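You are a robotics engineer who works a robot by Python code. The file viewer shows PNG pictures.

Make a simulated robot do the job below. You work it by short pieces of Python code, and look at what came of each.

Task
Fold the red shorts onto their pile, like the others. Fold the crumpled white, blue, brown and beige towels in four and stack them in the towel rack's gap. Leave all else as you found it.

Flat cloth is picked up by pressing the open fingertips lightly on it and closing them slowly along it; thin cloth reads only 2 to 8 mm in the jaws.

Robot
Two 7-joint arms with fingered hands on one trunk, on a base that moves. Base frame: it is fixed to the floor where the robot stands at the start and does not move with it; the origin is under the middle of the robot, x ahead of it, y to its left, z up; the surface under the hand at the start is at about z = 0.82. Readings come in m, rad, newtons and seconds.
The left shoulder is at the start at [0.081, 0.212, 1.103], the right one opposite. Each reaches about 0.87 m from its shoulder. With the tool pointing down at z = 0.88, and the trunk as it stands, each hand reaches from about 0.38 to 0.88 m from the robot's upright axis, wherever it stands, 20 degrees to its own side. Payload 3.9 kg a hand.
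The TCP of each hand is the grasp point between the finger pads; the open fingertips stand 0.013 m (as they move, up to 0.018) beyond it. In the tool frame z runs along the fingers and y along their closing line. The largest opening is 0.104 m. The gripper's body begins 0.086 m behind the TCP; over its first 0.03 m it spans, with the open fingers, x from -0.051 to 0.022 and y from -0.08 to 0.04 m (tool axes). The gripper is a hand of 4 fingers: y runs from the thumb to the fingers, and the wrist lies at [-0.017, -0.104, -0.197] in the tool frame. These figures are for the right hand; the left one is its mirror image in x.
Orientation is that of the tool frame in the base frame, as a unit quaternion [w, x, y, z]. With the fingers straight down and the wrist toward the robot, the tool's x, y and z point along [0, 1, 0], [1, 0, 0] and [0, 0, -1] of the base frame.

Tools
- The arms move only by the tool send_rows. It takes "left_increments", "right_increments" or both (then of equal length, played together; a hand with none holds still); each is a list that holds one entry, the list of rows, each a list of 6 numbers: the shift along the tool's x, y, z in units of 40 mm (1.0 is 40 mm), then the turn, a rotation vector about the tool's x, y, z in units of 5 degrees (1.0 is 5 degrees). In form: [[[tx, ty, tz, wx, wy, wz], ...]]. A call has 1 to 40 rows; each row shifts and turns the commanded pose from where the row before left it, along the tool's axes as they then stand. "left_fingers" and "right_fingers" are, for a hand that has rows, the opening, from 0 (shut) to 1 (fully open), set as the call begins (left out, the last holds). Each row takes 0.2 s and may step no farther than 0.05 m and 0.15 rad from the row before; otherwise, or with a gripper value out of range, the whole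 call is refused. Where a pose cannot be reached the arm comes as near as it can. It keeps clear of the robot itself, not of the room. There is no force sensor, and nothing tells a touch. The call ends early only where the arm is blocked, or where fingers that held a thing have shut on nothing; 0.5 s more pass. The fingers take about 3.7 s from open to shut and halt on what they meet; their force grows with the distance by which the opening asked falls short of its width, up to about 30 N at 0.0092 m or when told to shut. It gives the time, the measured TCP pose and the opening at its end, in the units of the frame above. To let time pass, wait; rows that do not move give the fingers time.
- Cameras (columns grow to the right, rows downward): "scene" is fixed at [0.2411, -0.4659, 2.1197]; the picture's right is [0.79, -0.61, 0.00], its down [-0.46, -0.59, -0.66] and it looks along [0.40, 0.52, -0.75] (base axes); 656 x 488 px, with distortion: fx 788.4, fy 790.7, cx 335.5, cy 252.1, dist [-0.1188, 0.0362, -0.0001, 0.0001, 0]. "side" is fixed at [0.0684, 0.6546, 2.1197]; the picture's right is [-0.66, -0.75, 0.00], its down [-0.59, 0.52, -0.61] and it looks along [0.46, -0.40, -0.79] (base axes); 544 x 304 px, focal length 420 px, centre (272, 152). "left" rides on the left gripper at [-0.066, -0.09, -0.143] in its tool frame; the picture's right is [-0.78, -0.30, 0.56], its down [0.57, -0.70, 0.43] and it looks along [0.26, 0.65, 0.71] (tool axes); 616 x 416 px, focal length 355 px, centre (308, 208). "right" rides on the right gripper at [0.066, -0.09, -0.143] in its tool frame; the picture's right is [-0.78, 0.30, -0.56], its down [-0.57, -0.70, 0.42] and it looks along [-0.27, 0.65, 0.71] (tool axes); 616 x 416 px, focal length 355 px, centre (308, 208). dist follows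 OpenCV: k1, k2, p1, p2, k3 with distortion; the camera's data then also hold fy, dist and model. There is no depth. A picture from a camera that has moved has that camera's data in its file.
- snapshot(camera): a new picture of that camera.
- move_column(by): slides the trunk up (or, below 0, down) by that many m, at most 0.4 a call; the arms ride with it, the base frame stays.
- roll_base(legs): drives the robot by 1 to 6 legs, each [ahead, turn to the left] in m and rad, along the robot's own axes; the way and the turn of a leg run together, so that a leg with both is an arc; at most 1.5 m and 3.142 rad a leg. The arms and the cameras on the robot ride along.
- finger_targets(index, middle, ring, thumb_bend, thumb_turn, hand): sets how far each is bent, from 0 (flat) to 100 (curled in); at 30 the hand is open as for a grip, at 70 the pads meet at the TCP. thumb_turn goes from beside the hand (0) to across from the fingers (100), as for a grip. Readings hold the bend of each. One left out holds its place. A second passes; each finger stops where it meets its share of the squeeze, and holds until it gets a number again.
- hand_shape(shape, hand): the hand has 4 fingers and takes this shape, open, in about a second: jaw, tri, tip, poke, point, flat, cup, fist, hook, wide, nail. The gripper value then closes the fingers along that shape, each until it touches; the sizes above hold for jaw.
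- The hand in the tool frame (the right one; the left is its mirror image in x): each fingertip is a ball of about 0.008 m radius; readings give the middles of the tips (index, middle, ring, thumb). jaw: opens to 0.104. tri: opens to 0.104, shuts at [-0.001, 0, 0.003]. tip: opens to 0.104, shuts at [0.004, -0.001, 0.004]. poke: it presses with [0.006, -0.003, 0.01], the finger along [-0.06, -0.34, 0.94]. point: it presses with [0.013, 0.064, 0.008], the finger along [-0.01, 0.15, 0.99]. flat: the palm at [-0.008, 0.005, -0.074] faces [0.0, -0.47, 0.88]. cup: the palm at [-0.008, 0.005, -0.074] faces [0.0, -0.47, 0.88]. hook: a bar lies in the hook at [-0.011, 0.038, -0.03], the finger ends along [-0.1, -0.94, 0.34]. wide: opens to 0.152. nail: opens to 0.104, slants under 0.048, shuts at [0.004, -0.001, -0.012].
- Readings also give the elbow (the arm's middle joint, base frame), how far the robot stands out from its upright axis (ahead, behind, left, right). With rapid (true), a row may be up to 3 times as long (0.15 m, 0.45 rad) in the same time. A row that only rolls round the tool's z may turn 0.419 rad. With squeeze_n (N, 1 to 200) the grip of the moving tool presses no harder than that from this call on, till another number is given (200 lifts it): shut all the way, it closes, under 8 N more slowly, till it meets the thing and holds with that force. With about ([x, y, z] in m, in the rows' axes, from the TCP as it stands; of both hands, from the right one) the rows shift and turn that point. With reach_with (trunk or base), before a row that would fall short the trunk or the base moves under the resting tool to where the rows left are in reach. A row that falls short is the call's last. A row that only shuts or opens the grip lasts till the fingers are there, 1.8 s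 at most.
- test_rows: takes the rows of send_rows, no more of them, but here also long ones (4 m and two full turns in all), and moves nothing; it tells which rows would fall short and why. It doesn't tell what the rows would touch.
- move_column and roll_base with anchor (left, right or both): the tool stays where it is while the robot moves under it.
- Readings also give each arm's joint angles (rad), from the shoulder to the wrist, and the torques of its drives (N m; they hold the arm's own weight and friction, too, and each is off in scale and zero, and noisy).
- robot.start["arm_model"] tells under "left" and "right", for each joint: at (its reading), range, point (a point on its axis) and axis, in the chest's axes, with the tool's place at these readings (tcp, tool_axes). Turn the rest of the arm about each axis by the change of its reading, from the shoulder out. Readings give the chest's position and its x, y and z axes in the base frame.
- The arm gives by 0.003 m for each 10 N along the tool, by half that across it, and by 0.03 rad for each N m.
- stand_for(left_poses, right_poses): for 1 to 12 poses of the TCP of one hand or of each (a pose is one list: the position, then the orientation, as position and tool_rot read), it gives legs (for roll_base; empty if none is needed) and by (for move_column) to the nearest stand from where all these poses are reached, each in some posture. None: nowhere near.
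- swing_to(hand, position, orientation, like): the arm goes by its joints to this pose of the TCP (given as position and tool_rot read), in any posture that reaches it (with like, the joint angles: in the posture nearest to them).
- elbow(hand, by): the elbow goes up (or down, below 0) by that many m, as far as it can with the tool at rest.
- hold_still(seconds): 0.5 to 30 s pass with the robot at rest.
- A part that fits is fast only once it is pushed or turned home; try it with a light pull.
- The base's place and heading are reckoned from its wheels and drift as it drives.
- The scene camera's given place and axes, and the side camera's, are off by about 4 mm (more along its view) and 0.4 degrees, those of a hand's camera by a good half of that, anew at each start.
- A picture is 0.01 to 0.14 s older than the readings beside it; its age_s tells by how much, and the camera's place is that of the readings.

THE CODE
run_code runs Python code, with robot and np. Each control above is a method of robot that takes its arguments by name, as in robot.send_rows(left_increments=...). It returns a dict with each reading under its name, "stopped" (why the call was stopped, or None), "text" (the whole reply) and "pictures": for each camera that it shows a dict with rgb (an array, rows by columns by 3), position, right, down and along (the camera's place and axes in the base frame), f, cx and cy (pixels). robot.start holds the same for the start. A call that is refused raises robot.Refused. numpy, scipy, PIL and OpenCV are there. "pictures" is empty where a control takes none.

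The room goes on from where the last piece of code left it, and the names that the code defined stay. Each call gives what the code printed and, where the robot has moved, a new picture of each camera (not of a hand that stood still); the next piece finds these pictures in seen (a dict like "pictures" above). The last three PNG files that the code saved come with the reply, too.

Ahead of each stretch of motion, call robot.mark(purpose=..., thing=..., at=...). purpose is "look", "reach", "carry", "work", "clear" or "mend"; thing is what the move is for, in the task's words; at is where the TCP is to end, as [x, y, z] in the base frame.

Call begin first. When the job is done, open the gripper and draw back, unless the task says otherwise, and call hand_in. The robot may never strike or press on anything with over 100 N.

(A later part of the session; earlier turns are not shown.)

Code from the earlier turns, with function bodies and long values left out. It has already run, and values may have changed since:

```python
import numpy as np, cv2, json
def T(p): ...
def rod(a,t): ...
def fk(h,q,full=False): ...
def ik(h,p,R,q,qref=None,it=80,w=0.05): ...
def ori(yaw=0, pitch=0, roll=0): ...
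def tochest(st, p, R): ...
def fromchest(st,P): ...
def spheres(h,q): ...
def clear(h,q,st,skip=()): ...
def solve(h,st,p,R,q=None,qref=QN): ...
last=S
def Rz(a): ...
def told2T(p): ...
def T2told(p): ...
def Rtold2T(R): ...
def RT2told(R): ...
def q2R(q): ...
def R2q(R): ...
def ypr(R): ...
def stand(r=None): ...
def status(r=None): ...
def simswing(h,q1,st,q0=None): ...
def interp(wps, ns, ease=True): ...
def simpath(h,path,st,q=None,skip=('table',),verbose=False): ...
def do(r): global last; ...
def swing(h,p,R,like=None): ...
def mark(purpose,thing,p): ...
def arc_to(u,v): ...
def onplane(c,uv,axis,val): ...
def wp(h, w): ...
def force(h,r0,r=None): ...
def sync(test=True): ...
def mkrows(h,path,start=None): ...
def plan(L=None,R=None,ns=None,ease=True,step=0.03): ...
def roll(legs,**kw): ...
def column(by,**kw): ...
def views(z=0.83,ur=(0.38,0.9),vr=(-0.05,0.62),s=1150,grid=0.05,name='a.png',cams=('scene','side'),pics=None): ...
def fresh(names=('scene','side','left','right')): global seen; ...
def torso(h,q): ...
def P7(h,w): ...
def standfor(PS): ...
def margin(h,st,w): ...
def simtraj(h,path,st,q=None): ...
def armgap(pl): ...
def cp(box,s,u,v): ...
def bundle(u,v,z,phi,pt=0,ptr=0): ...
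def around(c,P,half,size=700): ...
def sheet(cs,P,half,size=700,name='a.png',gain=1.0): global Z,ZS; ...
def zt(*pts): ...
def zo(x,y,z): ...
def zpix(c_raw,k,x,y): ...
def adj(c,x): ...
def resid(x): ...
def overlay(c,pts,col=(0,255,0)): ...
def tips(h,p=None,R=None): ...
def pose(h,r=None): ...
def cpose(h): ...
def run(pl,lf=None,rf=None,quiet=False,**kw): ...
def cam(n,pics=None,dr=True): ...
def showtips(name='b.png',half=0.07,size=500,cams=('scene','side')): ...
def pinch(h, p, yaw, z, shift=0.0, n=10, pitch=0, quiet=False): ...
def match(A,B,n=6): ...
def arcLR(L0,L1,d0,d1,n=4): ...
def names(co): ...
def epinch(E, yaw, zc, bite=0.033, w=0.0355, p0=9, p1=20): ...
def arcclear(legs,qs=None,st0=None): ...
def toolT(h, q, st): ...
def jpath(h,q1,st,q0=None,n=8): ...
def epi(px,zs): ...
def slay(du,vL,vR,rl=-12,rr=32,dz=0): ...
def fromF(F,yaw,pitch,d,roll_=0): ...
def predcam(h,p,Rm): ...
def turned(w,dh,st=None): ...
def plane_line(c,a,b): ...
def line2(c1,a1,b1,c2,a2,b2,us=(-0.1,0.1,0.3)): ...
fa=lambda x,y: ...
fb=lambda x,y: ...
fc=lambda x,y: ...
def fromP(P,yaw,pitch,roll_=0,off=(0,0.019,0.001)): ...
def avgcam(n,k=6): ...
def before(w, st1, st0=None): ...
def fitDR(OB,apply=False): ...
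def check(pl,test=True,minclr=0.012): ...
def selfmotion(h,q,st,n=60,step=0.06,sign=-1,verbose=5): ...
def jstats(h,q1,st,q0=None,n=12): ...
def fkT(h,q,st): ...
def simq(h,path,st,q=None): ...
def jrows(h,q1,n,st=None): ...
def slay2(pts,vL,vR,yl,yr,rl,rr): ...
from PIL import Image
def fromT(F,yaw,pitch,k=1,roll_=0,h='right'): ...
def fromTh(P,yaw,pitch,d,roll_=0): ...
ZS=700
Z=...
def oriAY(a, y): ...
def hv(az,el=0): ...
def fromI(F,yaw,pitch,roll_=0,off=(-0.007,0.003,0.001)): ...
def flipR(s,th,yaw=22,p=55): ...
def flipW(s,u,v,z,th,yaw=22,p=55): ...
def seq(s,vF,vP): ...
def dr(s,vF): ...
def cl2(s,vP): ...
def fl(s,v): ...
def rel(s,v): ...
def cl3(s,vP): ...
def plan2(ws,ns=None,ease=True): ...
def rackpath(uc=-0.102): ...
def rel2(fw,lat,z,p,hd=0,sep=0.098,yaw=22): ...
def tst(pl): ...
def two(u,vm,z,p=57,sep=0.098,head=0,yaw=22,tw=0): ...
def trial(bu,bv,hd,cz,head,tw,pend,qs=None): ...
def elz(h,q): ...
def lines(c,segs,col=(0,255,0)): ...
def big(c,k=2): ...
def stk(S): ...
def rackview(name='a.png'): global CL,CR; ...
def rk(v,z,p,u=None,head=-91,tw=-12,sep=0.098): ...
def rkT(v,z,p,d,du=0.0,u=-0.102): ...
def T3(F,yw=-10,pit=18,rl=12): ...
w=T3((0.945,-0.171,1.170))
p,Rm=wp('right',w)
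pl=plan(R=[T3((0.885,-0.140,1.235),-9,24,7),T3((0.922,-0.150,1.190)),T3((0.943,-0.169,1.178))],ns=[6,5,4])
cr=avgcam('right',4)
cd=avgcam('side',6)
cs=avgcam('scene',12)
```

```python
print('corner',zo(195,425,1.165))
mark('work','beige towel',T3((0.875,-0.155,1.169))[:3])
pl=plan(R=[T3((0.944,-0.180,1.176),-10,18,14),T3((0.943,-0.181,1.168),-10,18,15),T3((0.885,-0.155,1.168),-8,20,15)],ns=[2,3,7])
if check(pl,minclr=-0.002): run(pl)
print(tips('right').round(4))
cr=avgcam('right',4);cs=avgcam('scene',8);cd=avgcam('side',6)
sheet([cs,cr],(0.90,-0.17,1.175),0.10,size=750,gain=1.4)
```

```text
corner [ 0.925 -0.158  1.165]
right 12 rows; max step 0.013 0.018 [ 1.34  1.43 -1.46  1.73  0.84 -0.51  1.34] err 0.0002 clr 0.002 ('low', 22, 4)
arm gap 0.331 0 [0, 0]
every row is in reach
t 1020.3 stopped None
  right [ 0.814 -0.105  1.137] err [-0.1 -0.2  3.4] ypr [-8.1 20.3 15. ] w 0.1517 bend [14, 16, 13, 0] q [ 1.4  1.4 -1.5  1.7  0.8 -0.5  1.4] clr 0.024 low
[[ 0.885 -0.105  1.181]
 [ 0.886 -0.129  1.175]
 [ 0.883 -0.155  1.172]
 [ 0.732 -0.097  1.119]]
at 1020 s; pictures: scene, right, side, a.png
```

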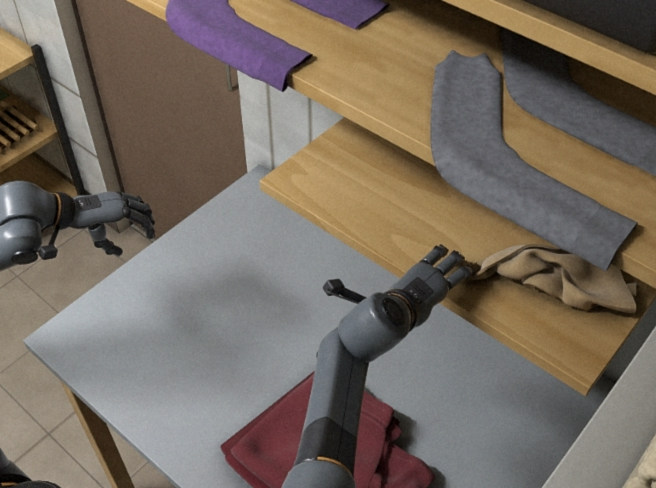

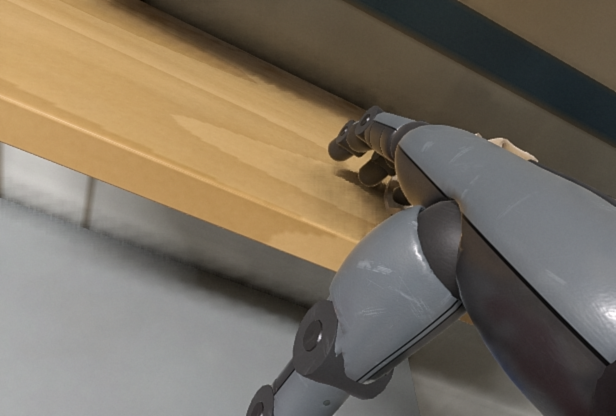

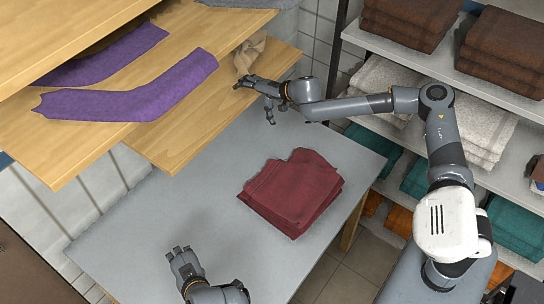

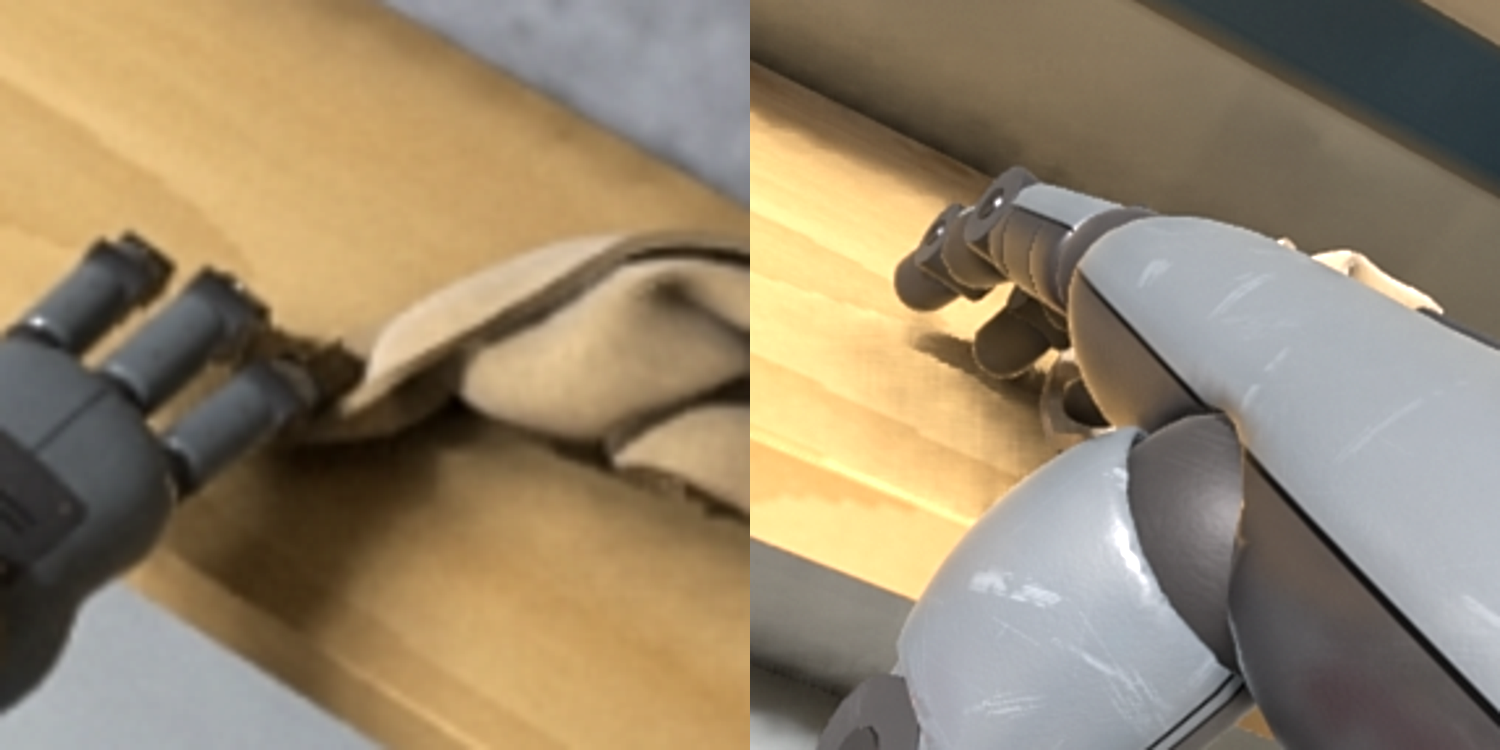

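```python
import inspect
status()
```

```text
t 1020.3 stopped None stand [0.076 0.191 0.366 1.246] out [0.82, 0.24, 0.52, 0.54]
  left [0.632 0.4   1.06 ] ypr [-22.1  20.1  -0.1] w 0.0499 bend [51.0, 51.0, 51.0, 51.0, 100.0] q [ 0.14  0.89 -0.18  2.29  0.68 -1.04  0.38] clr (np.float64(0.205), 'low', 20)
  right [ 0.814 -0.105  1.137] ypr [-8.1 20.3 15. ] w 0.1517 bend [14.0, 16.0, 13.0, 0.0, 96.0] q [ 1.36  1.43 -1.48  1.73  0.83 -0.51  1.36] clr (np.float64(0.024), 'low', 19)
at 1020 s; pictures: none, as the robot has not moved
```

```python
import dis
pics=fresh()
print(type(pics))
print(tips('right'))
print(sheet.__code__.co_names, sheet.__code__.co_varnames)
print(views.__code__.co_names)
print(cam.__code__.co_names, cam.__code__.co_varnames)
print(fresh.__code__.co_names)
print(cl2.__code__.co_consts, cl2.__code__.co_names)
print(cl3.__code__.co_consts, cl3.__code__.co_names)
print(cl2(1,0.1)); print(cl3(1,0.1))
print(T3((0.885,-0.155,1.168),-8,20,15))
```

```text
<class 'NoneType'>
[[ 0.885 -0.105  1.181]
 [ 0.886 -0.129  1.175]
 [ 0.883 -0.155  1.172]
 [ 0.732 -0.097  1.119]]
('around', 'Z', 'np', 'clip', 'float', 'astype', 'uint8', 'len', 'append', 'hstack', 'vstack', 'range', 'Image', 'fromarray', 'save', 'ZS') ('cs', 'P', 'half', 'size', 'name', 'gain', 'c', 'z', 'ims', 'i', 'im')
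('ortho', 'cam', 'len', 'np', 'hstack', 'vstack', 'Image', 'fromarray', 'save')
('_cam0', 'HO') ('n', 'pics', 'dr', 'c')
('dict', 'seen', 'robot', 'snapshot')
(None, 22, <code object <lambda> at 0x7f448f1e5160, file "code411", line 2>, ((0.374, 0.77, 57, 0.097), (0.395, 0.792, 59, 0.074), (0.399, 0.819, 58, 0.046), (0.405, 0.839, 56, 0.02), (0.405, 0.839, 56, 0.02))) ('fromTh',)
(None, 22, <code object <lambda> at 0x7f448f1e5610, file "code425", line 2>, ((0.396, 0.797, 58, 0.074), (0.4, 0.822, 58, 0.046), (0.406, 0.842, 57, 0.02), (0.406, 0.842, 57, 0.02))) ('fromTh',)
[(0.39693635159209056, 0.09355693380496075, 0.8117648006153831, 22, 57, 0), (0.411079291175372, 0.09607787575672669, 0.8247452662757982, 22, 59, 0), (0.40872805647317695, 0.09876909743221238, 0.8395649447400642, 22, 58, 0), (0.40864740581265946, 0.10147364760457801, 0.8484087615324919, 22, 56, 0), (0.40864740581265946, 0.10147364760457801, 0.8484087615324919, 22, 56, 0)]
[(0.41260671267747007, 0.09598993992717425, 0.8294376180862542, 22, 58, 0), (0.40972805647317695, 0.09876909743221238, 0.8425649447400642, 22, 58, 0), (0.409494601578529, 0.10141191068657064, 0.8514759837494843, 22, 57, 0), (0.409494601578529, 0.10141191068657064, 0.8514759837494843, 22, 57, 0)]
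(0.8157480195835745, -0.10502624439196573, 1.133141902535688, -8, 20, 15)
at 1020 s; pictures: none, as the robot has not moved
```

```python
from PIL import Image
print(list(seen.keys()))
cs=[cam('scene'),cam('side'),cam('right'),cam('left')]
sheet(cs,(0.92,-0.2,1.17),0.16,600,'a.png',1.2)
Image.fromarray(seen['right']['rgb']).resize((1232,832),Image.BICUBIC).save('b.png')
Image.fromarray(seen['scene']['rgb']).resize((1312,976),Image.BICUBIC).save('c.png')
```

```text
['scene', 'right', 'left', 'side']
at 1020 s; pictures: a.png, b.png, c.png
```

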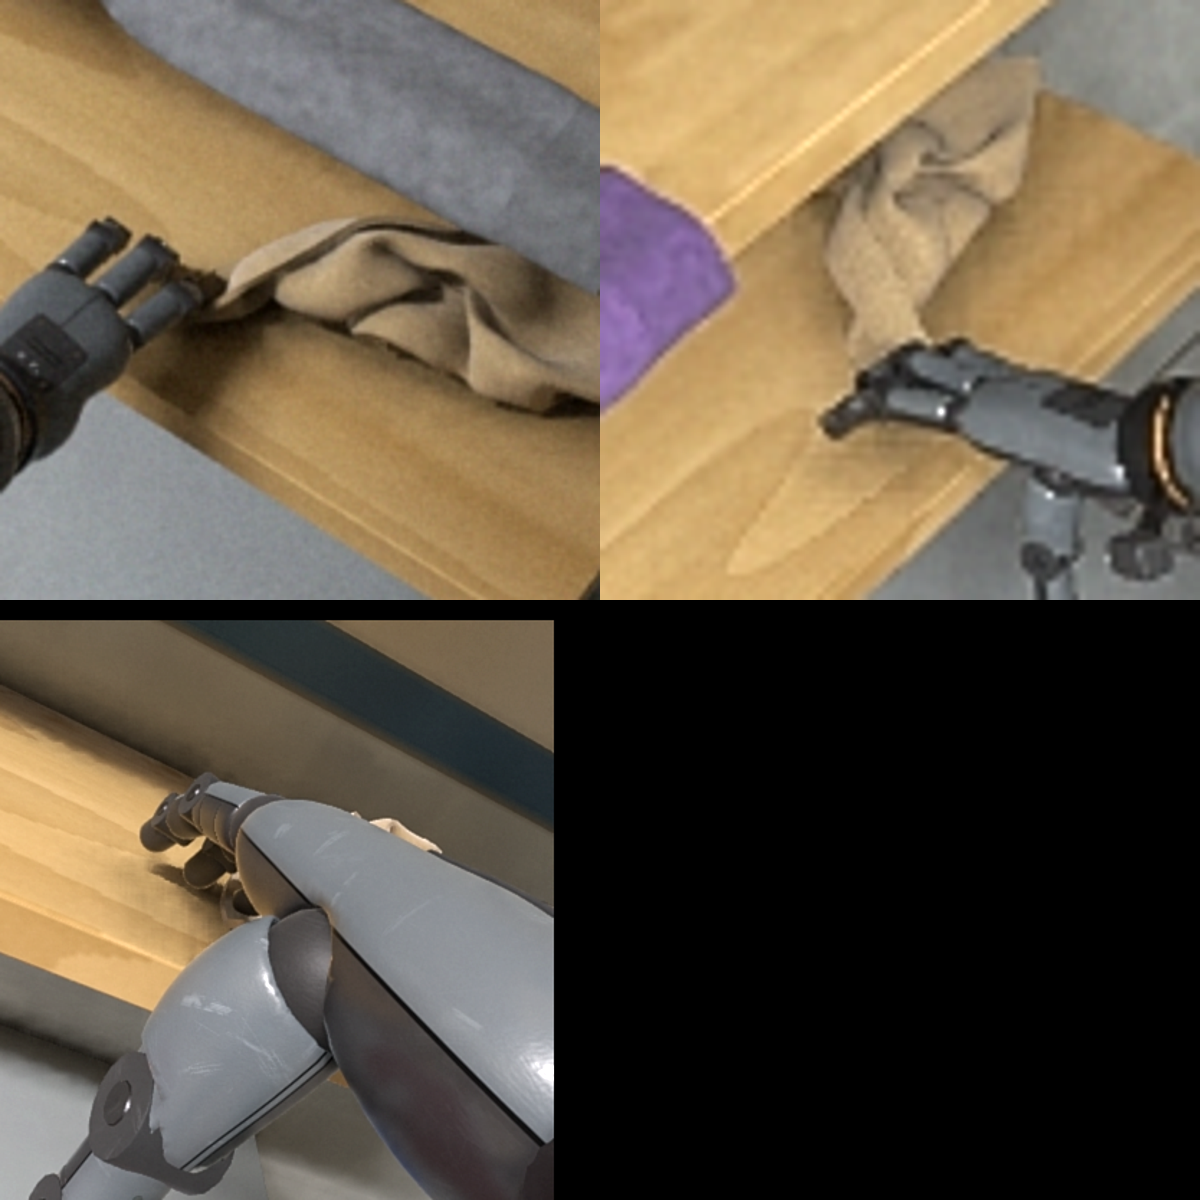

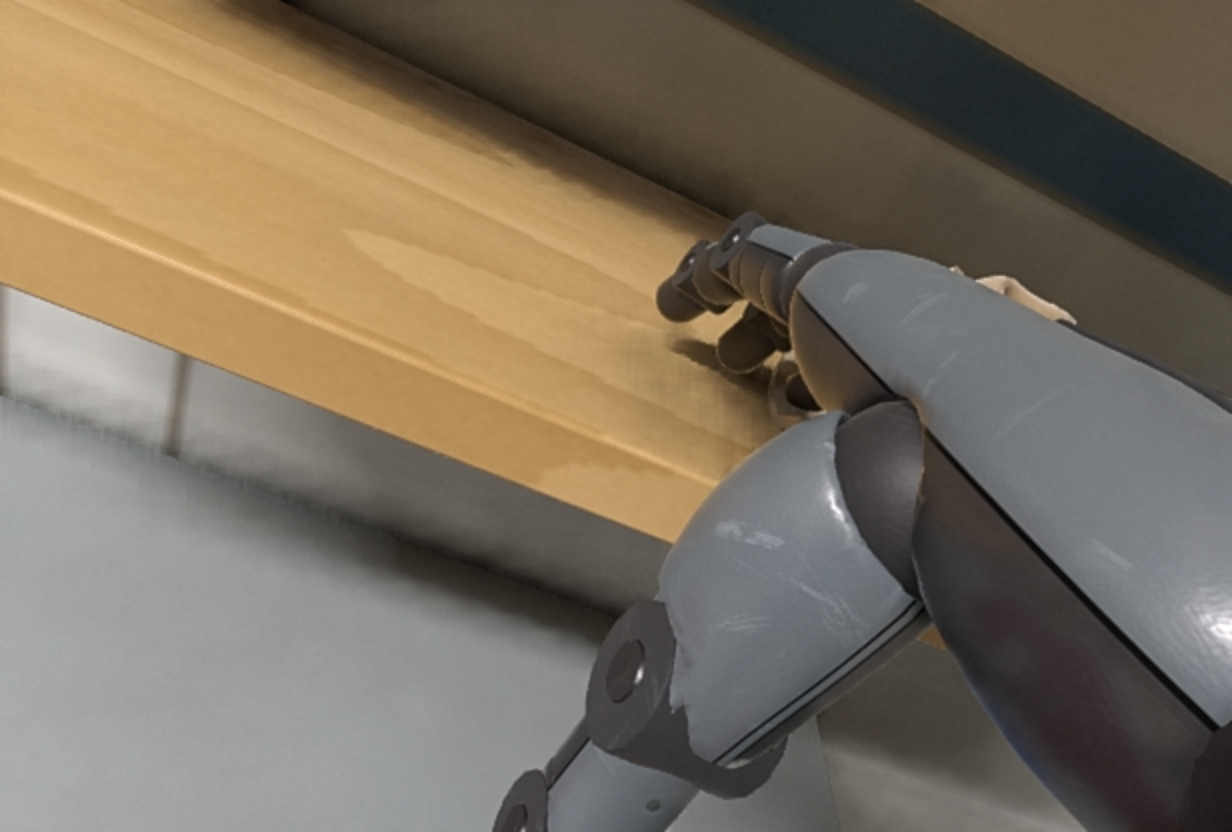

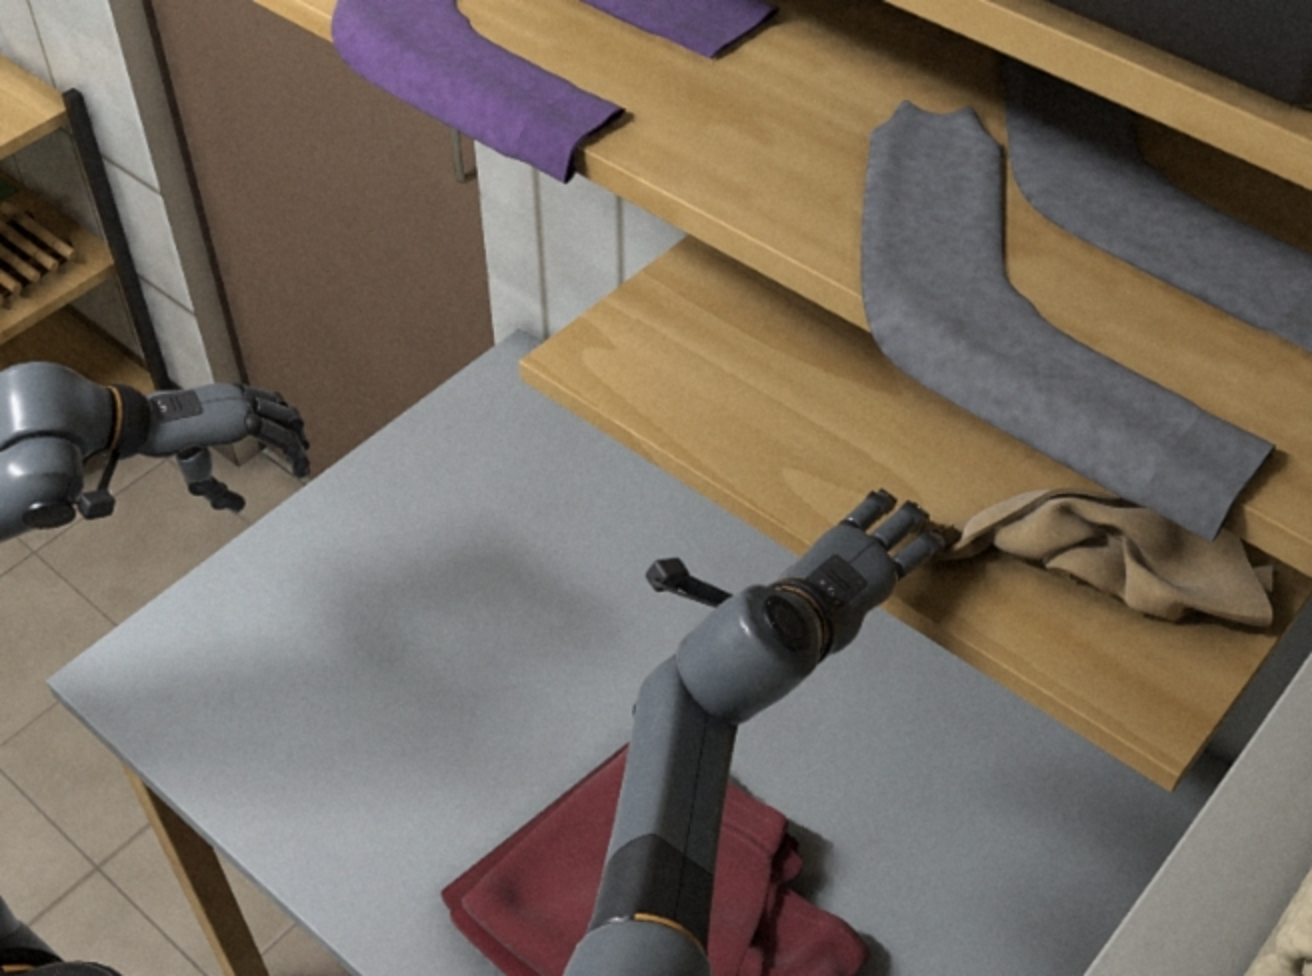

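```python
cs=[avgcam('scene',8),avgcam('side',8),avgcam('right',8)]
sheet(cs,(0.88,-0.155,1.168),0.05,600,'a.png',1.6)
print(Z, ZS)
```

```text
[{'position': array([ 0.137, -0.507,  2.12 ]), 'right': array([ 0.648, -0.761,  0.005]), 'down': array([-0.569, -0.488, -0.662]), 'along': array([ 0.506,  0.426, -0.75 ]), 'f': 7508.571428571428, 'cx': -952.8809523809524, 'cy': 100.45238095238089, 'fy': 7530.476190476191, 'dist': array([-0.119,  0.036, -0.   ,  0.   ,  0.   ]), 'model': 'radial', 'age_s': 0.08, 'rgb': array([[[157, 128,  82],
        [157, 128,  82],
        [157, 128,  82],
        ...,
        [144, 116,  76],
        [144, 116,  76],
        [144, 116,  76]],

       [[157, 128,  82],
        [157, 128,  82],
        [157, 128,  82],
        ...,
        [144, 116,  76],
        [144, 116,  76],
        [144, 116,  76]],

       [[157, 128,  82],
        [157, 128,  82],
        [157, 128,  82],
        ...,
        [144, 116,  76],
        [144, 116,  76],
        [144, 116,  76]],

       ...,

       [[ 89,  88,  86],
        [ 89,  88,  86],
        [ 90,  89,  87],
        ...,
        [142, 111,  71],
        [142, 111,  71],
        [142, 111,  71]],

       [[ 90,  89,  87],
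        [ 90,  89,  87],
        [ 91,  90,  88],
        ...,
        [142, 111,  71],
        [142, 111,  71],
        [142, 111,  71]],

       [[ 90,  90,  88],
        [ 90,  90,  88],
        [ 91,  91,  89],
        ...,
        [142, 111,  71],
        [142, 111,  71],
        [142, 111,  71]]], shape=(600, 600, 3), dtype=uint8)}, {'position': array([0.204, 0.625, 2.121]), 'right': array([-0.805, -0.593,  0.002]), 'down': array([-0.47 ,  0.637, -0.611]), 'along': array([ 0.361, -0.493, -0.792]), 'f': 8404.0, 'cx': 829.5, 'cy': 1729.5, 'age_s': 0.089, 'rgb': array([[[135, 108,  69],
        [135, 108,  69],
        [135, 108,  69],
        ...,
        [151, 121,  78],
        [151, 121,  78],
        [151, 121,  78]],

       [[135, 108,  69],
        [135, 108,  69],
        [135, 108,  69],
        ...,
        [151, 121,  78],
        [151, 121,  78],
        [151, 121,  78]],

       [[135, 108,  69],
        [135, 108,  69],
        [135, 108,  69],
        ...,
        [151, 121,  78],
        [151, 121,  78],
        [151, 121,  78]],

       ...,

       [[163, 134,  87],
        [163, 134,  87],
        [163, 134,  87],
        ...,
        [ 93,  82,  67],
        [ 92,  82,  67],
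        [ 92,  82,  67]],

       [[163, 134,  87],
        [163, 134,  87],
        [163, 134,  87],
        ...,
        [ 93,  82,  67],
        [ 92,  82,  67],
        [ 92,  82,  67]],

       [[163, 134,  87],
        [163, 134,  87],
        [163, 134,  87],
        ...,
        [ 92,  82,  67],
        [ 91,  82,  67],
        [ 91,  82,  67]]], shape=(600, 600, 3), dtype=uint8), 'fy': 8404.0}, {'position': array([ 0.679, -0.059,  1.251]), 'right': array([ 0.032, -0.906,  0.421]), 'down': array([-0.522, -0.374, -0.766]), 'along': array([ 0.852, -0.196, -0.485]), 'f': 1384.2857142857142, 'cx': -49.201298701298704, 'cy': 332.6168831168831, 'age_s': 0.02, 'rgb': array([[[191, 153, 100],
        [191, 153, 100],
        [191, 153, 100],
        ...,
        [ 78,  70,  57],
        [ 78,  70,  57],
        [ 78,  70,  57]],

       [[191, 153, 100],
        [191, 153, 100],
        [191, 153, 100],
        ...,
        [ 78,  70,  57],
        [ 78,  70,  57],
        [ 78,  70,  57]],

       [[191, 153, 100],
        [191, 153, 100],
        [191, 153, 100],
        ...,
        [ 78,  70,  57],
        [ 78,  70,  57],
        [ 78,  70,  57]],

       ...,

       [[100,  96,  90],
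        [100,  96,  90],
        [100,  96,  90],
        ...,
        [ 60,  58,  59],
        [ 60,  58,  59],
        [ 60,  58,  59]],

       [[100,  96,  90],
        [100,  96,  90],
        [100,  96,  90],
        ...,
        [ 60,  58,  59],
        [ 60,  58,  59],
        [ 60,  58,  59]],

       [[100,  96,  90],
        [100,  96,  90],
        [100,  96,  90],
        ...,
        [ 60,  58,  59],
        [ 60,  58,  59],
        [ 60,  58,  59]]], shape=(600, 600, 3), dtype=uint8), 'fy': 1384.2857142857142}] 600
at 1020 s; pictures: a.png
```

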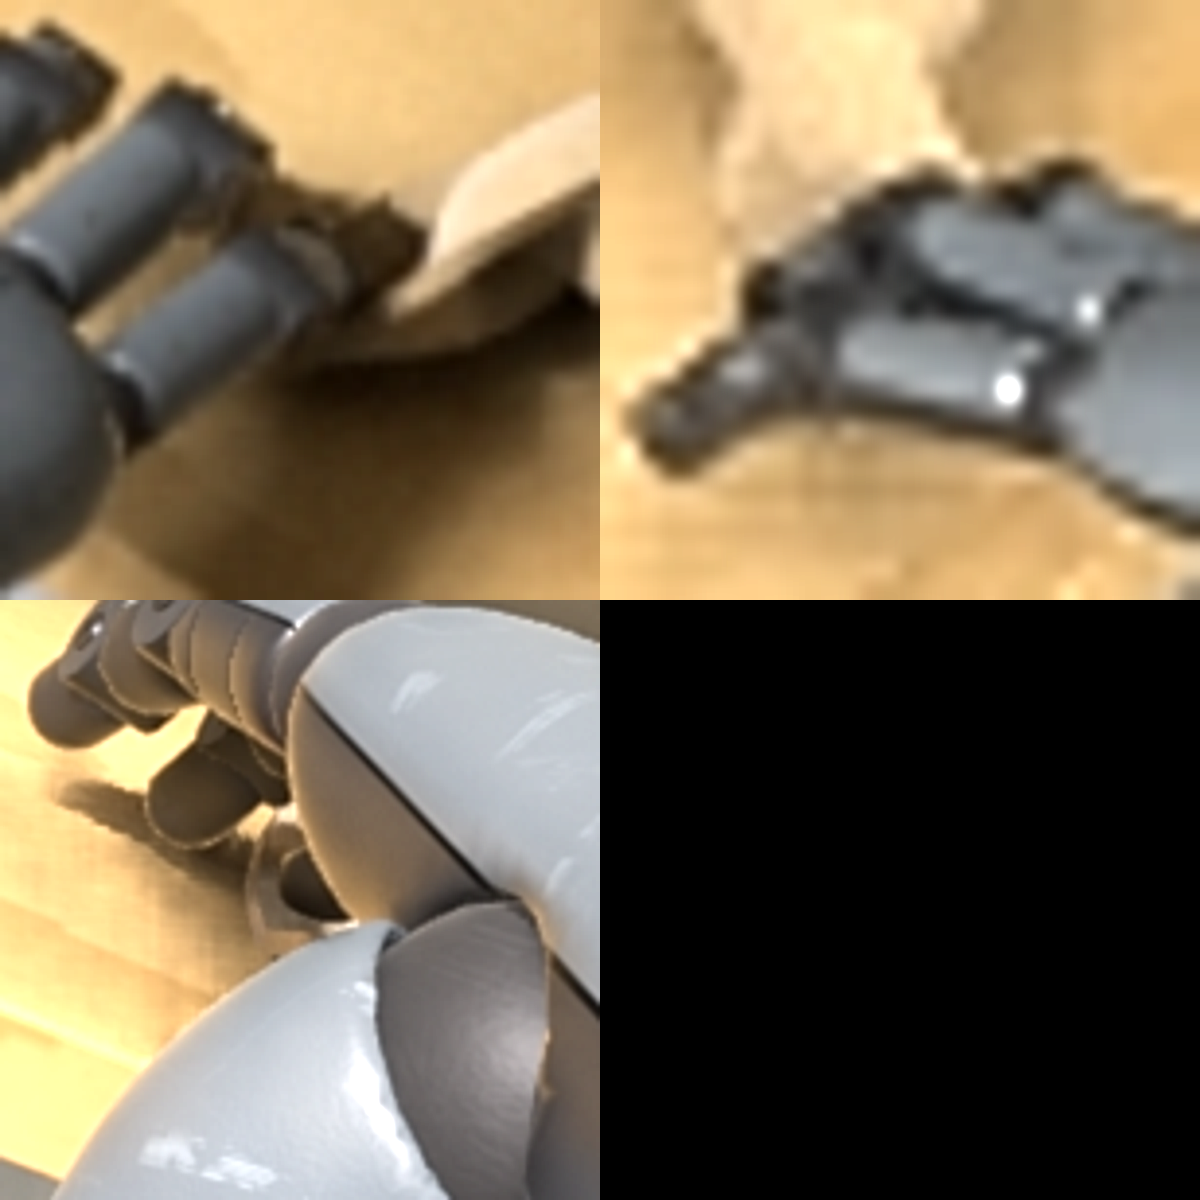

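```python
for p in [(285,820),(252,865),(250,900),(258,935),(300,932)]:
    print('R',p,zo(p[0],p[1],1.165))
for p in [(440,352),(350,362),(285,368),(385,315)]:
    print('S',p,zo(p[0],p[1],1.165))
for p in [(730,100),(715,200),(740,280),(945,90),(975,160)]:
    print('side',p,zo(p[0],p[1],1.165))
```

```text
R (285, 820) [ 0.921 -0.162  1.165]
R (252, 865) [ 0.893 -0.149  1.165]
R (250, 900) [ 0.879 -0.146  1.165]
R (258, 935) [ 0.868 -0.146  1.165]
R (300, 932) [ 0.875 -0.155  1.165]
S (440, 352) [ 0.889 -0.175  1.165]
S (350, 362) [ 0.878 -0.165  1.165]
S (285, 368) [ 0.87  -0.157  1.165]
S (385, 315) [ 0.89  -0.164  1.165]
side (730, 100) [ 0.941 -0.18   1.165]
side (715, 200) [ 0.927 -0.159  1.165]
side (740, 280) [ 0.911 -0.147  1.165]
side (945, 90) [ 0.913 -0.204  1.165]
side (975, 160) [ 0.898 -0.193  1.165]
at 1020 s; pictures: none, as the robot has not moved
```

```python
w=T3((0.838,-0.148,1.1685),-8,22,15)
pl=plan(R=[w],ns=[6])
check(pl)
mark('work','beige towel',w[:3])
r=run(pl)
print(tips('right'))
cs=[cam('scene'),cam('side'),cam('right')]
sheet(cs,(0.87,-0.17,1.168),0.11,600,'a.png',1.4)
```

```text
right 6 rows; max step 0.009 0.007 [ 1.26  1.56 -1.43  1.92  0.63 -0.52  1.53] err 0.0001 clr 0.022 ('low', 19, 0)
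arm gap 0.332 1 [0, 0]
every row is in reach
t 1021.9 stopped None
  right [ 0.77  -0.098  1.135] err [-0.4  0.1  3.6] ypr [-7.9 22.5 14.9] w 0.1517 bend [14, 16, 13, 0] q [ 1.3  1.6 -1.4  1.9  0.6 -0.5  1.5] clr 0.045 low
[[ 0.839 -0.097  1.182]
 [ 0.84  -0.122  1.176]
 [ 0.838 -0.148  1.172]
 [ 0.689 -0.091  1.114]]
at 1022 s; pictures: scene, right, side, a.png
```

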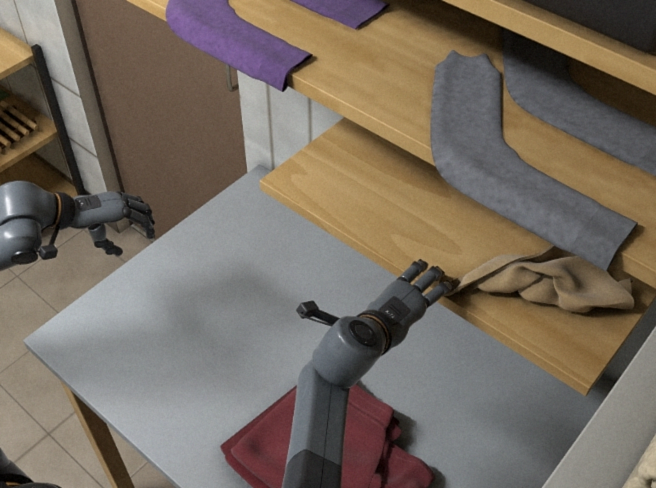

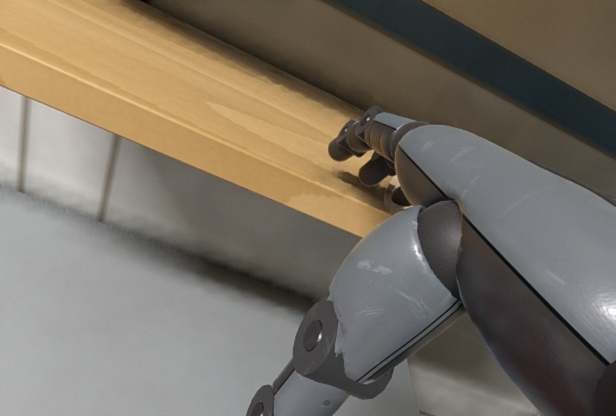

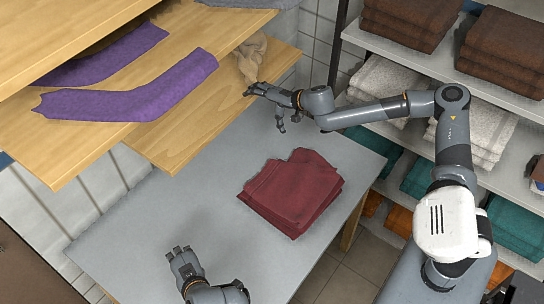

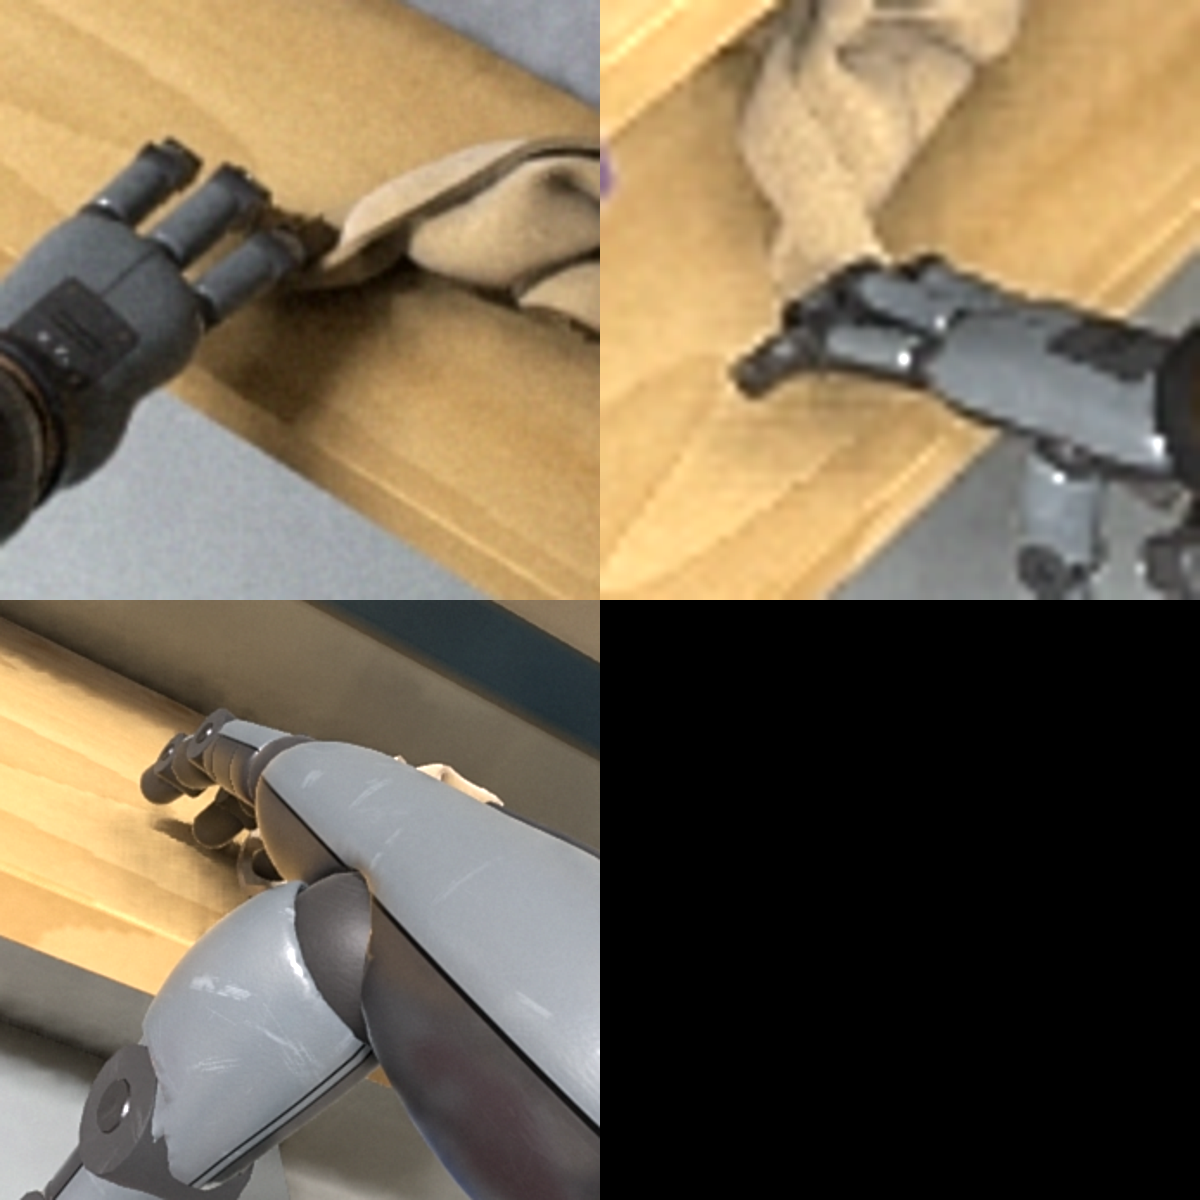

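```python
cs=[avgcam('scene',5),avgcam('side',5),avgcam('right',5)]
sheet(cs,(0.87,-0.17,1.168),0.09,600,'a.png',1.4)
```

```text
at 1022 s; pictures: a.png
```

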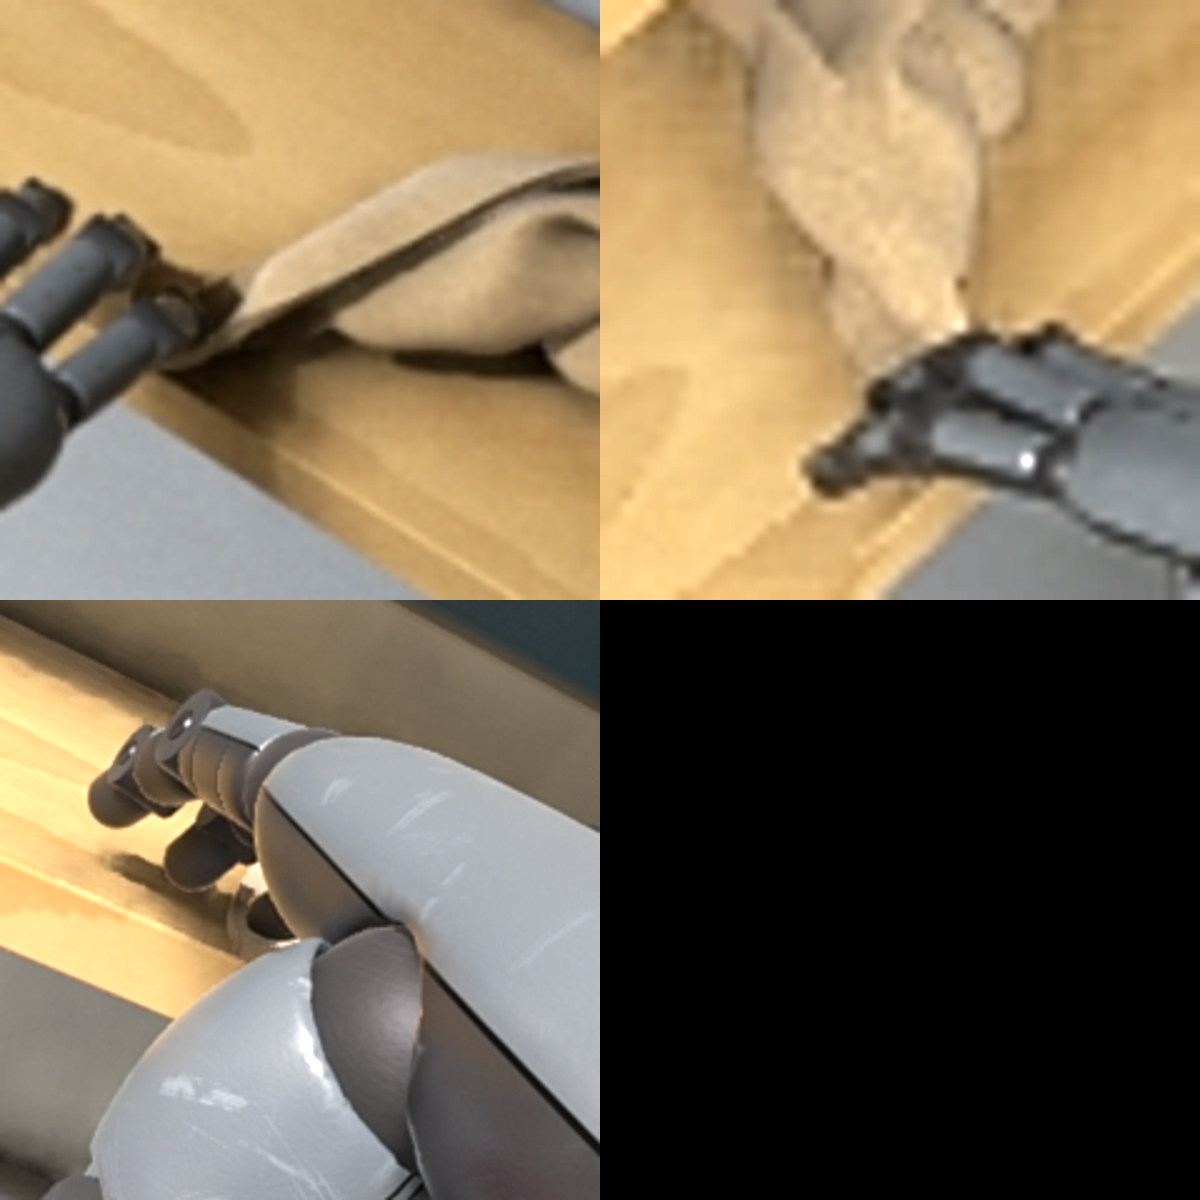

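```python
F=np.array((0.85,-0.158,1.205))
w=fromF(F,-15,45,0.11); p,R=wp('right',w); print(w, R.T@(F-p))
w=fromTh(F,-15,45,0.11); p,R=wp('right',w); print(w, R.T@(F-p))
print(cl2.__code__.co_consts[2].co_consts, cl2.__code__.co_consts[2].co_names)
dis.dis(cl2.__code__.co_consts[2])
w1=T3((0.838,-0.148,1.19),-9,26,12)
w2=fromF((0.85,-0.158,1.205),-15,45,0.11)
pl=plan(R=[w1,w2],ns=[3,7]); check(pl)
```

```text
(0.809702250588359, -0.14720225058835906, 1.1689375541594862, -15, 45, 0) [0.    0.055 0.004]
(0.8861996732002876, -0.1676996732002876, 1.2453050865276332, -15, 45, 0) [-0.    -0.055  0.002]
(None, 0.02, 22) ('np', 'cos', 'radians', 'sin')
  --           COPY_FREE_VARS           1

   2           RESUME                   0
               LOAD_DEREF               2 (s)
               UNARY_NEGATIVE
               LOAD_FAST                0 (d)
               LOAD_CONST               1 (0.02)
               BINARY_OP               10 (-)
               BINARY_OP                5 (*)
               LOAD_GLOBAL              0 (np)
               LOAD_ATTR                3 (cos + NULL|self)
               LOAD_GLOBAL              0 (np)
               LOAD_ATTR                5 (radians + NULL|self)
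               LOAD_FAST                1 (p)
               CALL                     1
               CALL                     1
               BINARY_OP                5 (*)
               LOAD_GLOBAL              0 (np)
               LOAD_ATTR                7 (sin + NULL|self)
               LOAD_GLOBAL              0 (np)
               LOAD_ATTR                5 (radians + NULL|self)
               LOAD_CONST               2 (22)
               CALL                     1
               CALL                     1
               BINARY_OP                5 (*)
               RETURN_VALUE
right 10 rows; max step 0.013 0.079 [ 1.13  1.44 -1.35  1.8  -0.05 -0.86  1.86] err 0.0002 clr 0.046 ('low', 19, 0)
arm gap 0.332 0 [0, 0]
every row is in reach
at 1022 s; pictures: scene, side
```

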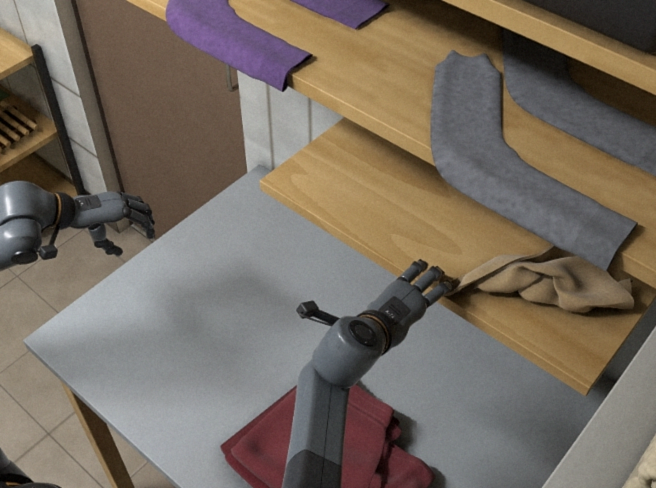

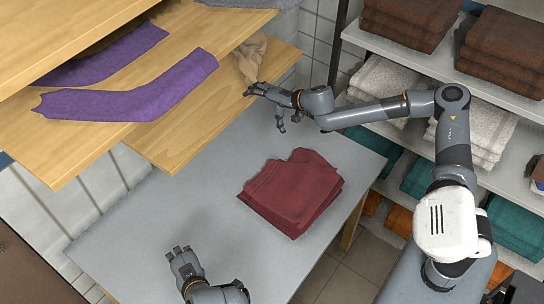

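```python
mark('reach','beige towel',w2[:3])
pl=plan(R=[w1],ns=[2],ease=False); r=run(pl,quiet=True)
pl=plan(R=[w2],ns=[8]); r=run(pl,rf=0.643)
print(tips('right'))
p,R=pose('right'); print((tips('right')-p)@R)
fresh()
cs=[avgcam('scene',4),avgcam('side',4),avgcam('right',4)]
sheet(cs,(0.86,-0.17,1.168),0.08,600,'a.png',1.4)
```

```text
t 1025.0 stopped None
  right [ 0.809 -0.147  1.169] err [-0.7  0.3  0.5] ypr [-14.6  45.   -0.5] w 0.094 bend [34, 32, 33, 35] q [ 1.1  1.4 -1.4  1.8 -0.  -0.9  1.9] clr 0.065 low
[[ 0.851 -0.146  1.203]
 [ 0.848 -0.168  1.207]
 [ 0.839 -0.19   1.209]
 [ 0.772 -0.137  1.127]]
[[ 0.011  0.052  0.005]
 [-0.01   0.057  0.004]
 [-0.034  0.056  0.001]
 [-0.    -0.057  0.002]]
at 1025 s; pictures: scene, right, side, a.png
```

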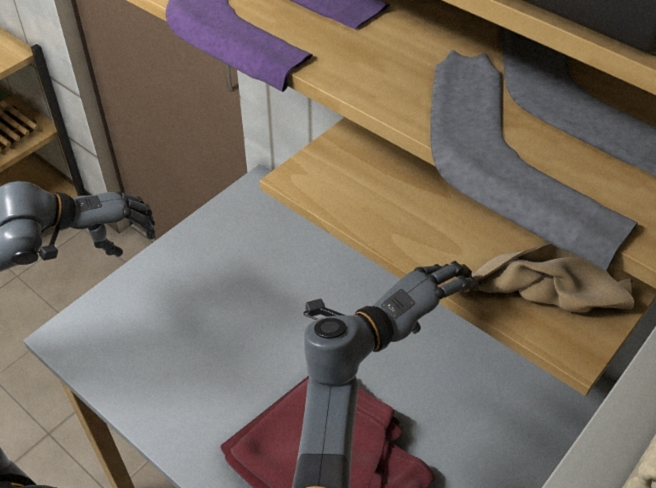

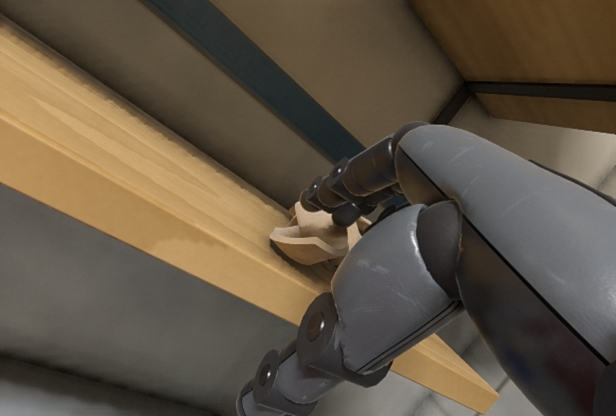

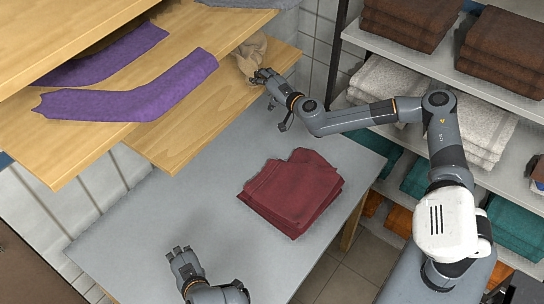

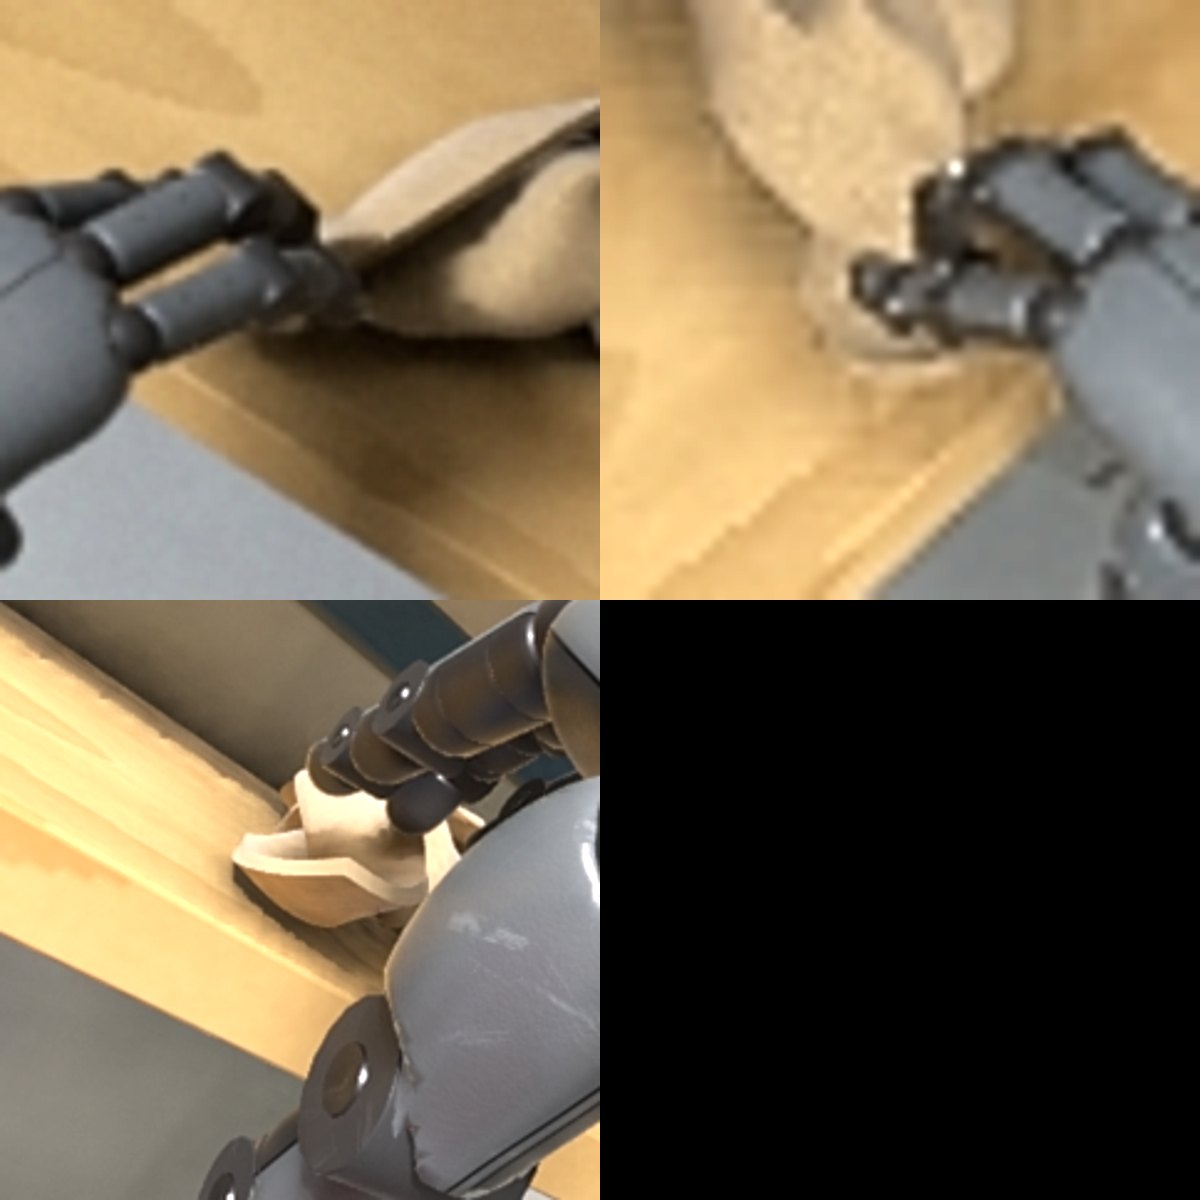

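```python
print(zt((348,860),(865,368)))
print(zt((238,850),(808,275)))
print(zt((395,890),(940,370)))
print(zt((395,890),(265,325)))
for z in (1.165,1.175,1.185):
    print(z,'R tip',zo(348,860,z),'Rl',zo(238,850,z),'Rr',zo(395,890,z),'side tip',zo(865,368,z),'side l',zo(808,275,z),'side r',zo(950,368,z))
print('shelf edge R',zo(100,870,1.16),zo(350,1000,1.16))
print('shelf edge side',zo(880,540,1.16),zo(1030,410,1.16),'scene',zo(180,400,1.16),zo(450,560,1.16))
```

```text
(array([ 0.843, -0.146,  1.183]), array([0.013, 0.013]))
(array([ 0.894, -0.165,  1.165]), array([0.001, 0.001]))
(array([ 0.825, -0.151,  1.187]), array([0.011, 0.011]))
(array([ 0.834, -0.172,  1.187]), array([0.001, 0.001]))
1.165 R tip [ 1.022 -0.284  1.165] Rl [ 0.89  -0.161  1.165] Rr [ 1.029 -0.324  1.165] side tip [ 0.86  -0.147  1.165] side l [ 0.894 -0.166  1.165] side r [ 0.842 -0.16   1.165]
1.175 R tip [ 0.937 -0.226  1.175] Rl [ 0.836 -0.132  1.175] Rr [ 0.942 -0.256  1.175] side tip [ 0.853 -0.139  1.175] side l [ 0.887 -0.157  1.175] side r [ 0.835 -0.152  1.175]
1.185 R tip [ 0.852 -0.168  1.185] Rl [ 0.783 -0.103  1.185] Rr [ 0.856 -0.189  1.185] side tip [ 0.846 -0.131  1.185] side l [ 0.88  -0.149  1.185] side r [ 0.829 -0.143  1.185]
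shelf edge R [ 0.823 -0.104  1.16 ] [ 0.829 -0.177  1.16 ]
shelf edge side [ 0.821 -0.103  1.16 ] [ 0.819 -0.164  1.16 ] scene [ 0.817 -0.16   1.16 ] [ 0.82  -0.244  1.16 ]
at 1025 s; pictures: none, as the robot has not moved
```

```python
print(zt((348,860),(945,368)), zo(325,922,1.16), zo(830,335,1.17))
a=fromF((0.866,-0.162,1.19),-15,46,0.11,3)
b=fromF((0.868,-0.163,1.1695),-15,47,0.11,3)
c=fromF((0.831,-0.153,1.1695),-12,55,0.11,3)
pl=plan(R=[a,b,b,c],ns=[2,3,1,6]); check(pl)
```

```text
(array([ 0.827, -0.146,  1.187]), array([0.004, 0.004])) [ 0.891 -0.202  1.16 ] [ 0.872 -0.147  1.17 ]
right 12 rows; max step 0.012 0.035 [ 0.93  1.44 -1.31  1.74 -0.56 -0.82  2.26] err 0.0001 clr 0.029 ('low', 20, 4)
arm gap 0.333 0 [0, 0]
every row is in reach
at 1025 s; pictures: scene, side
```

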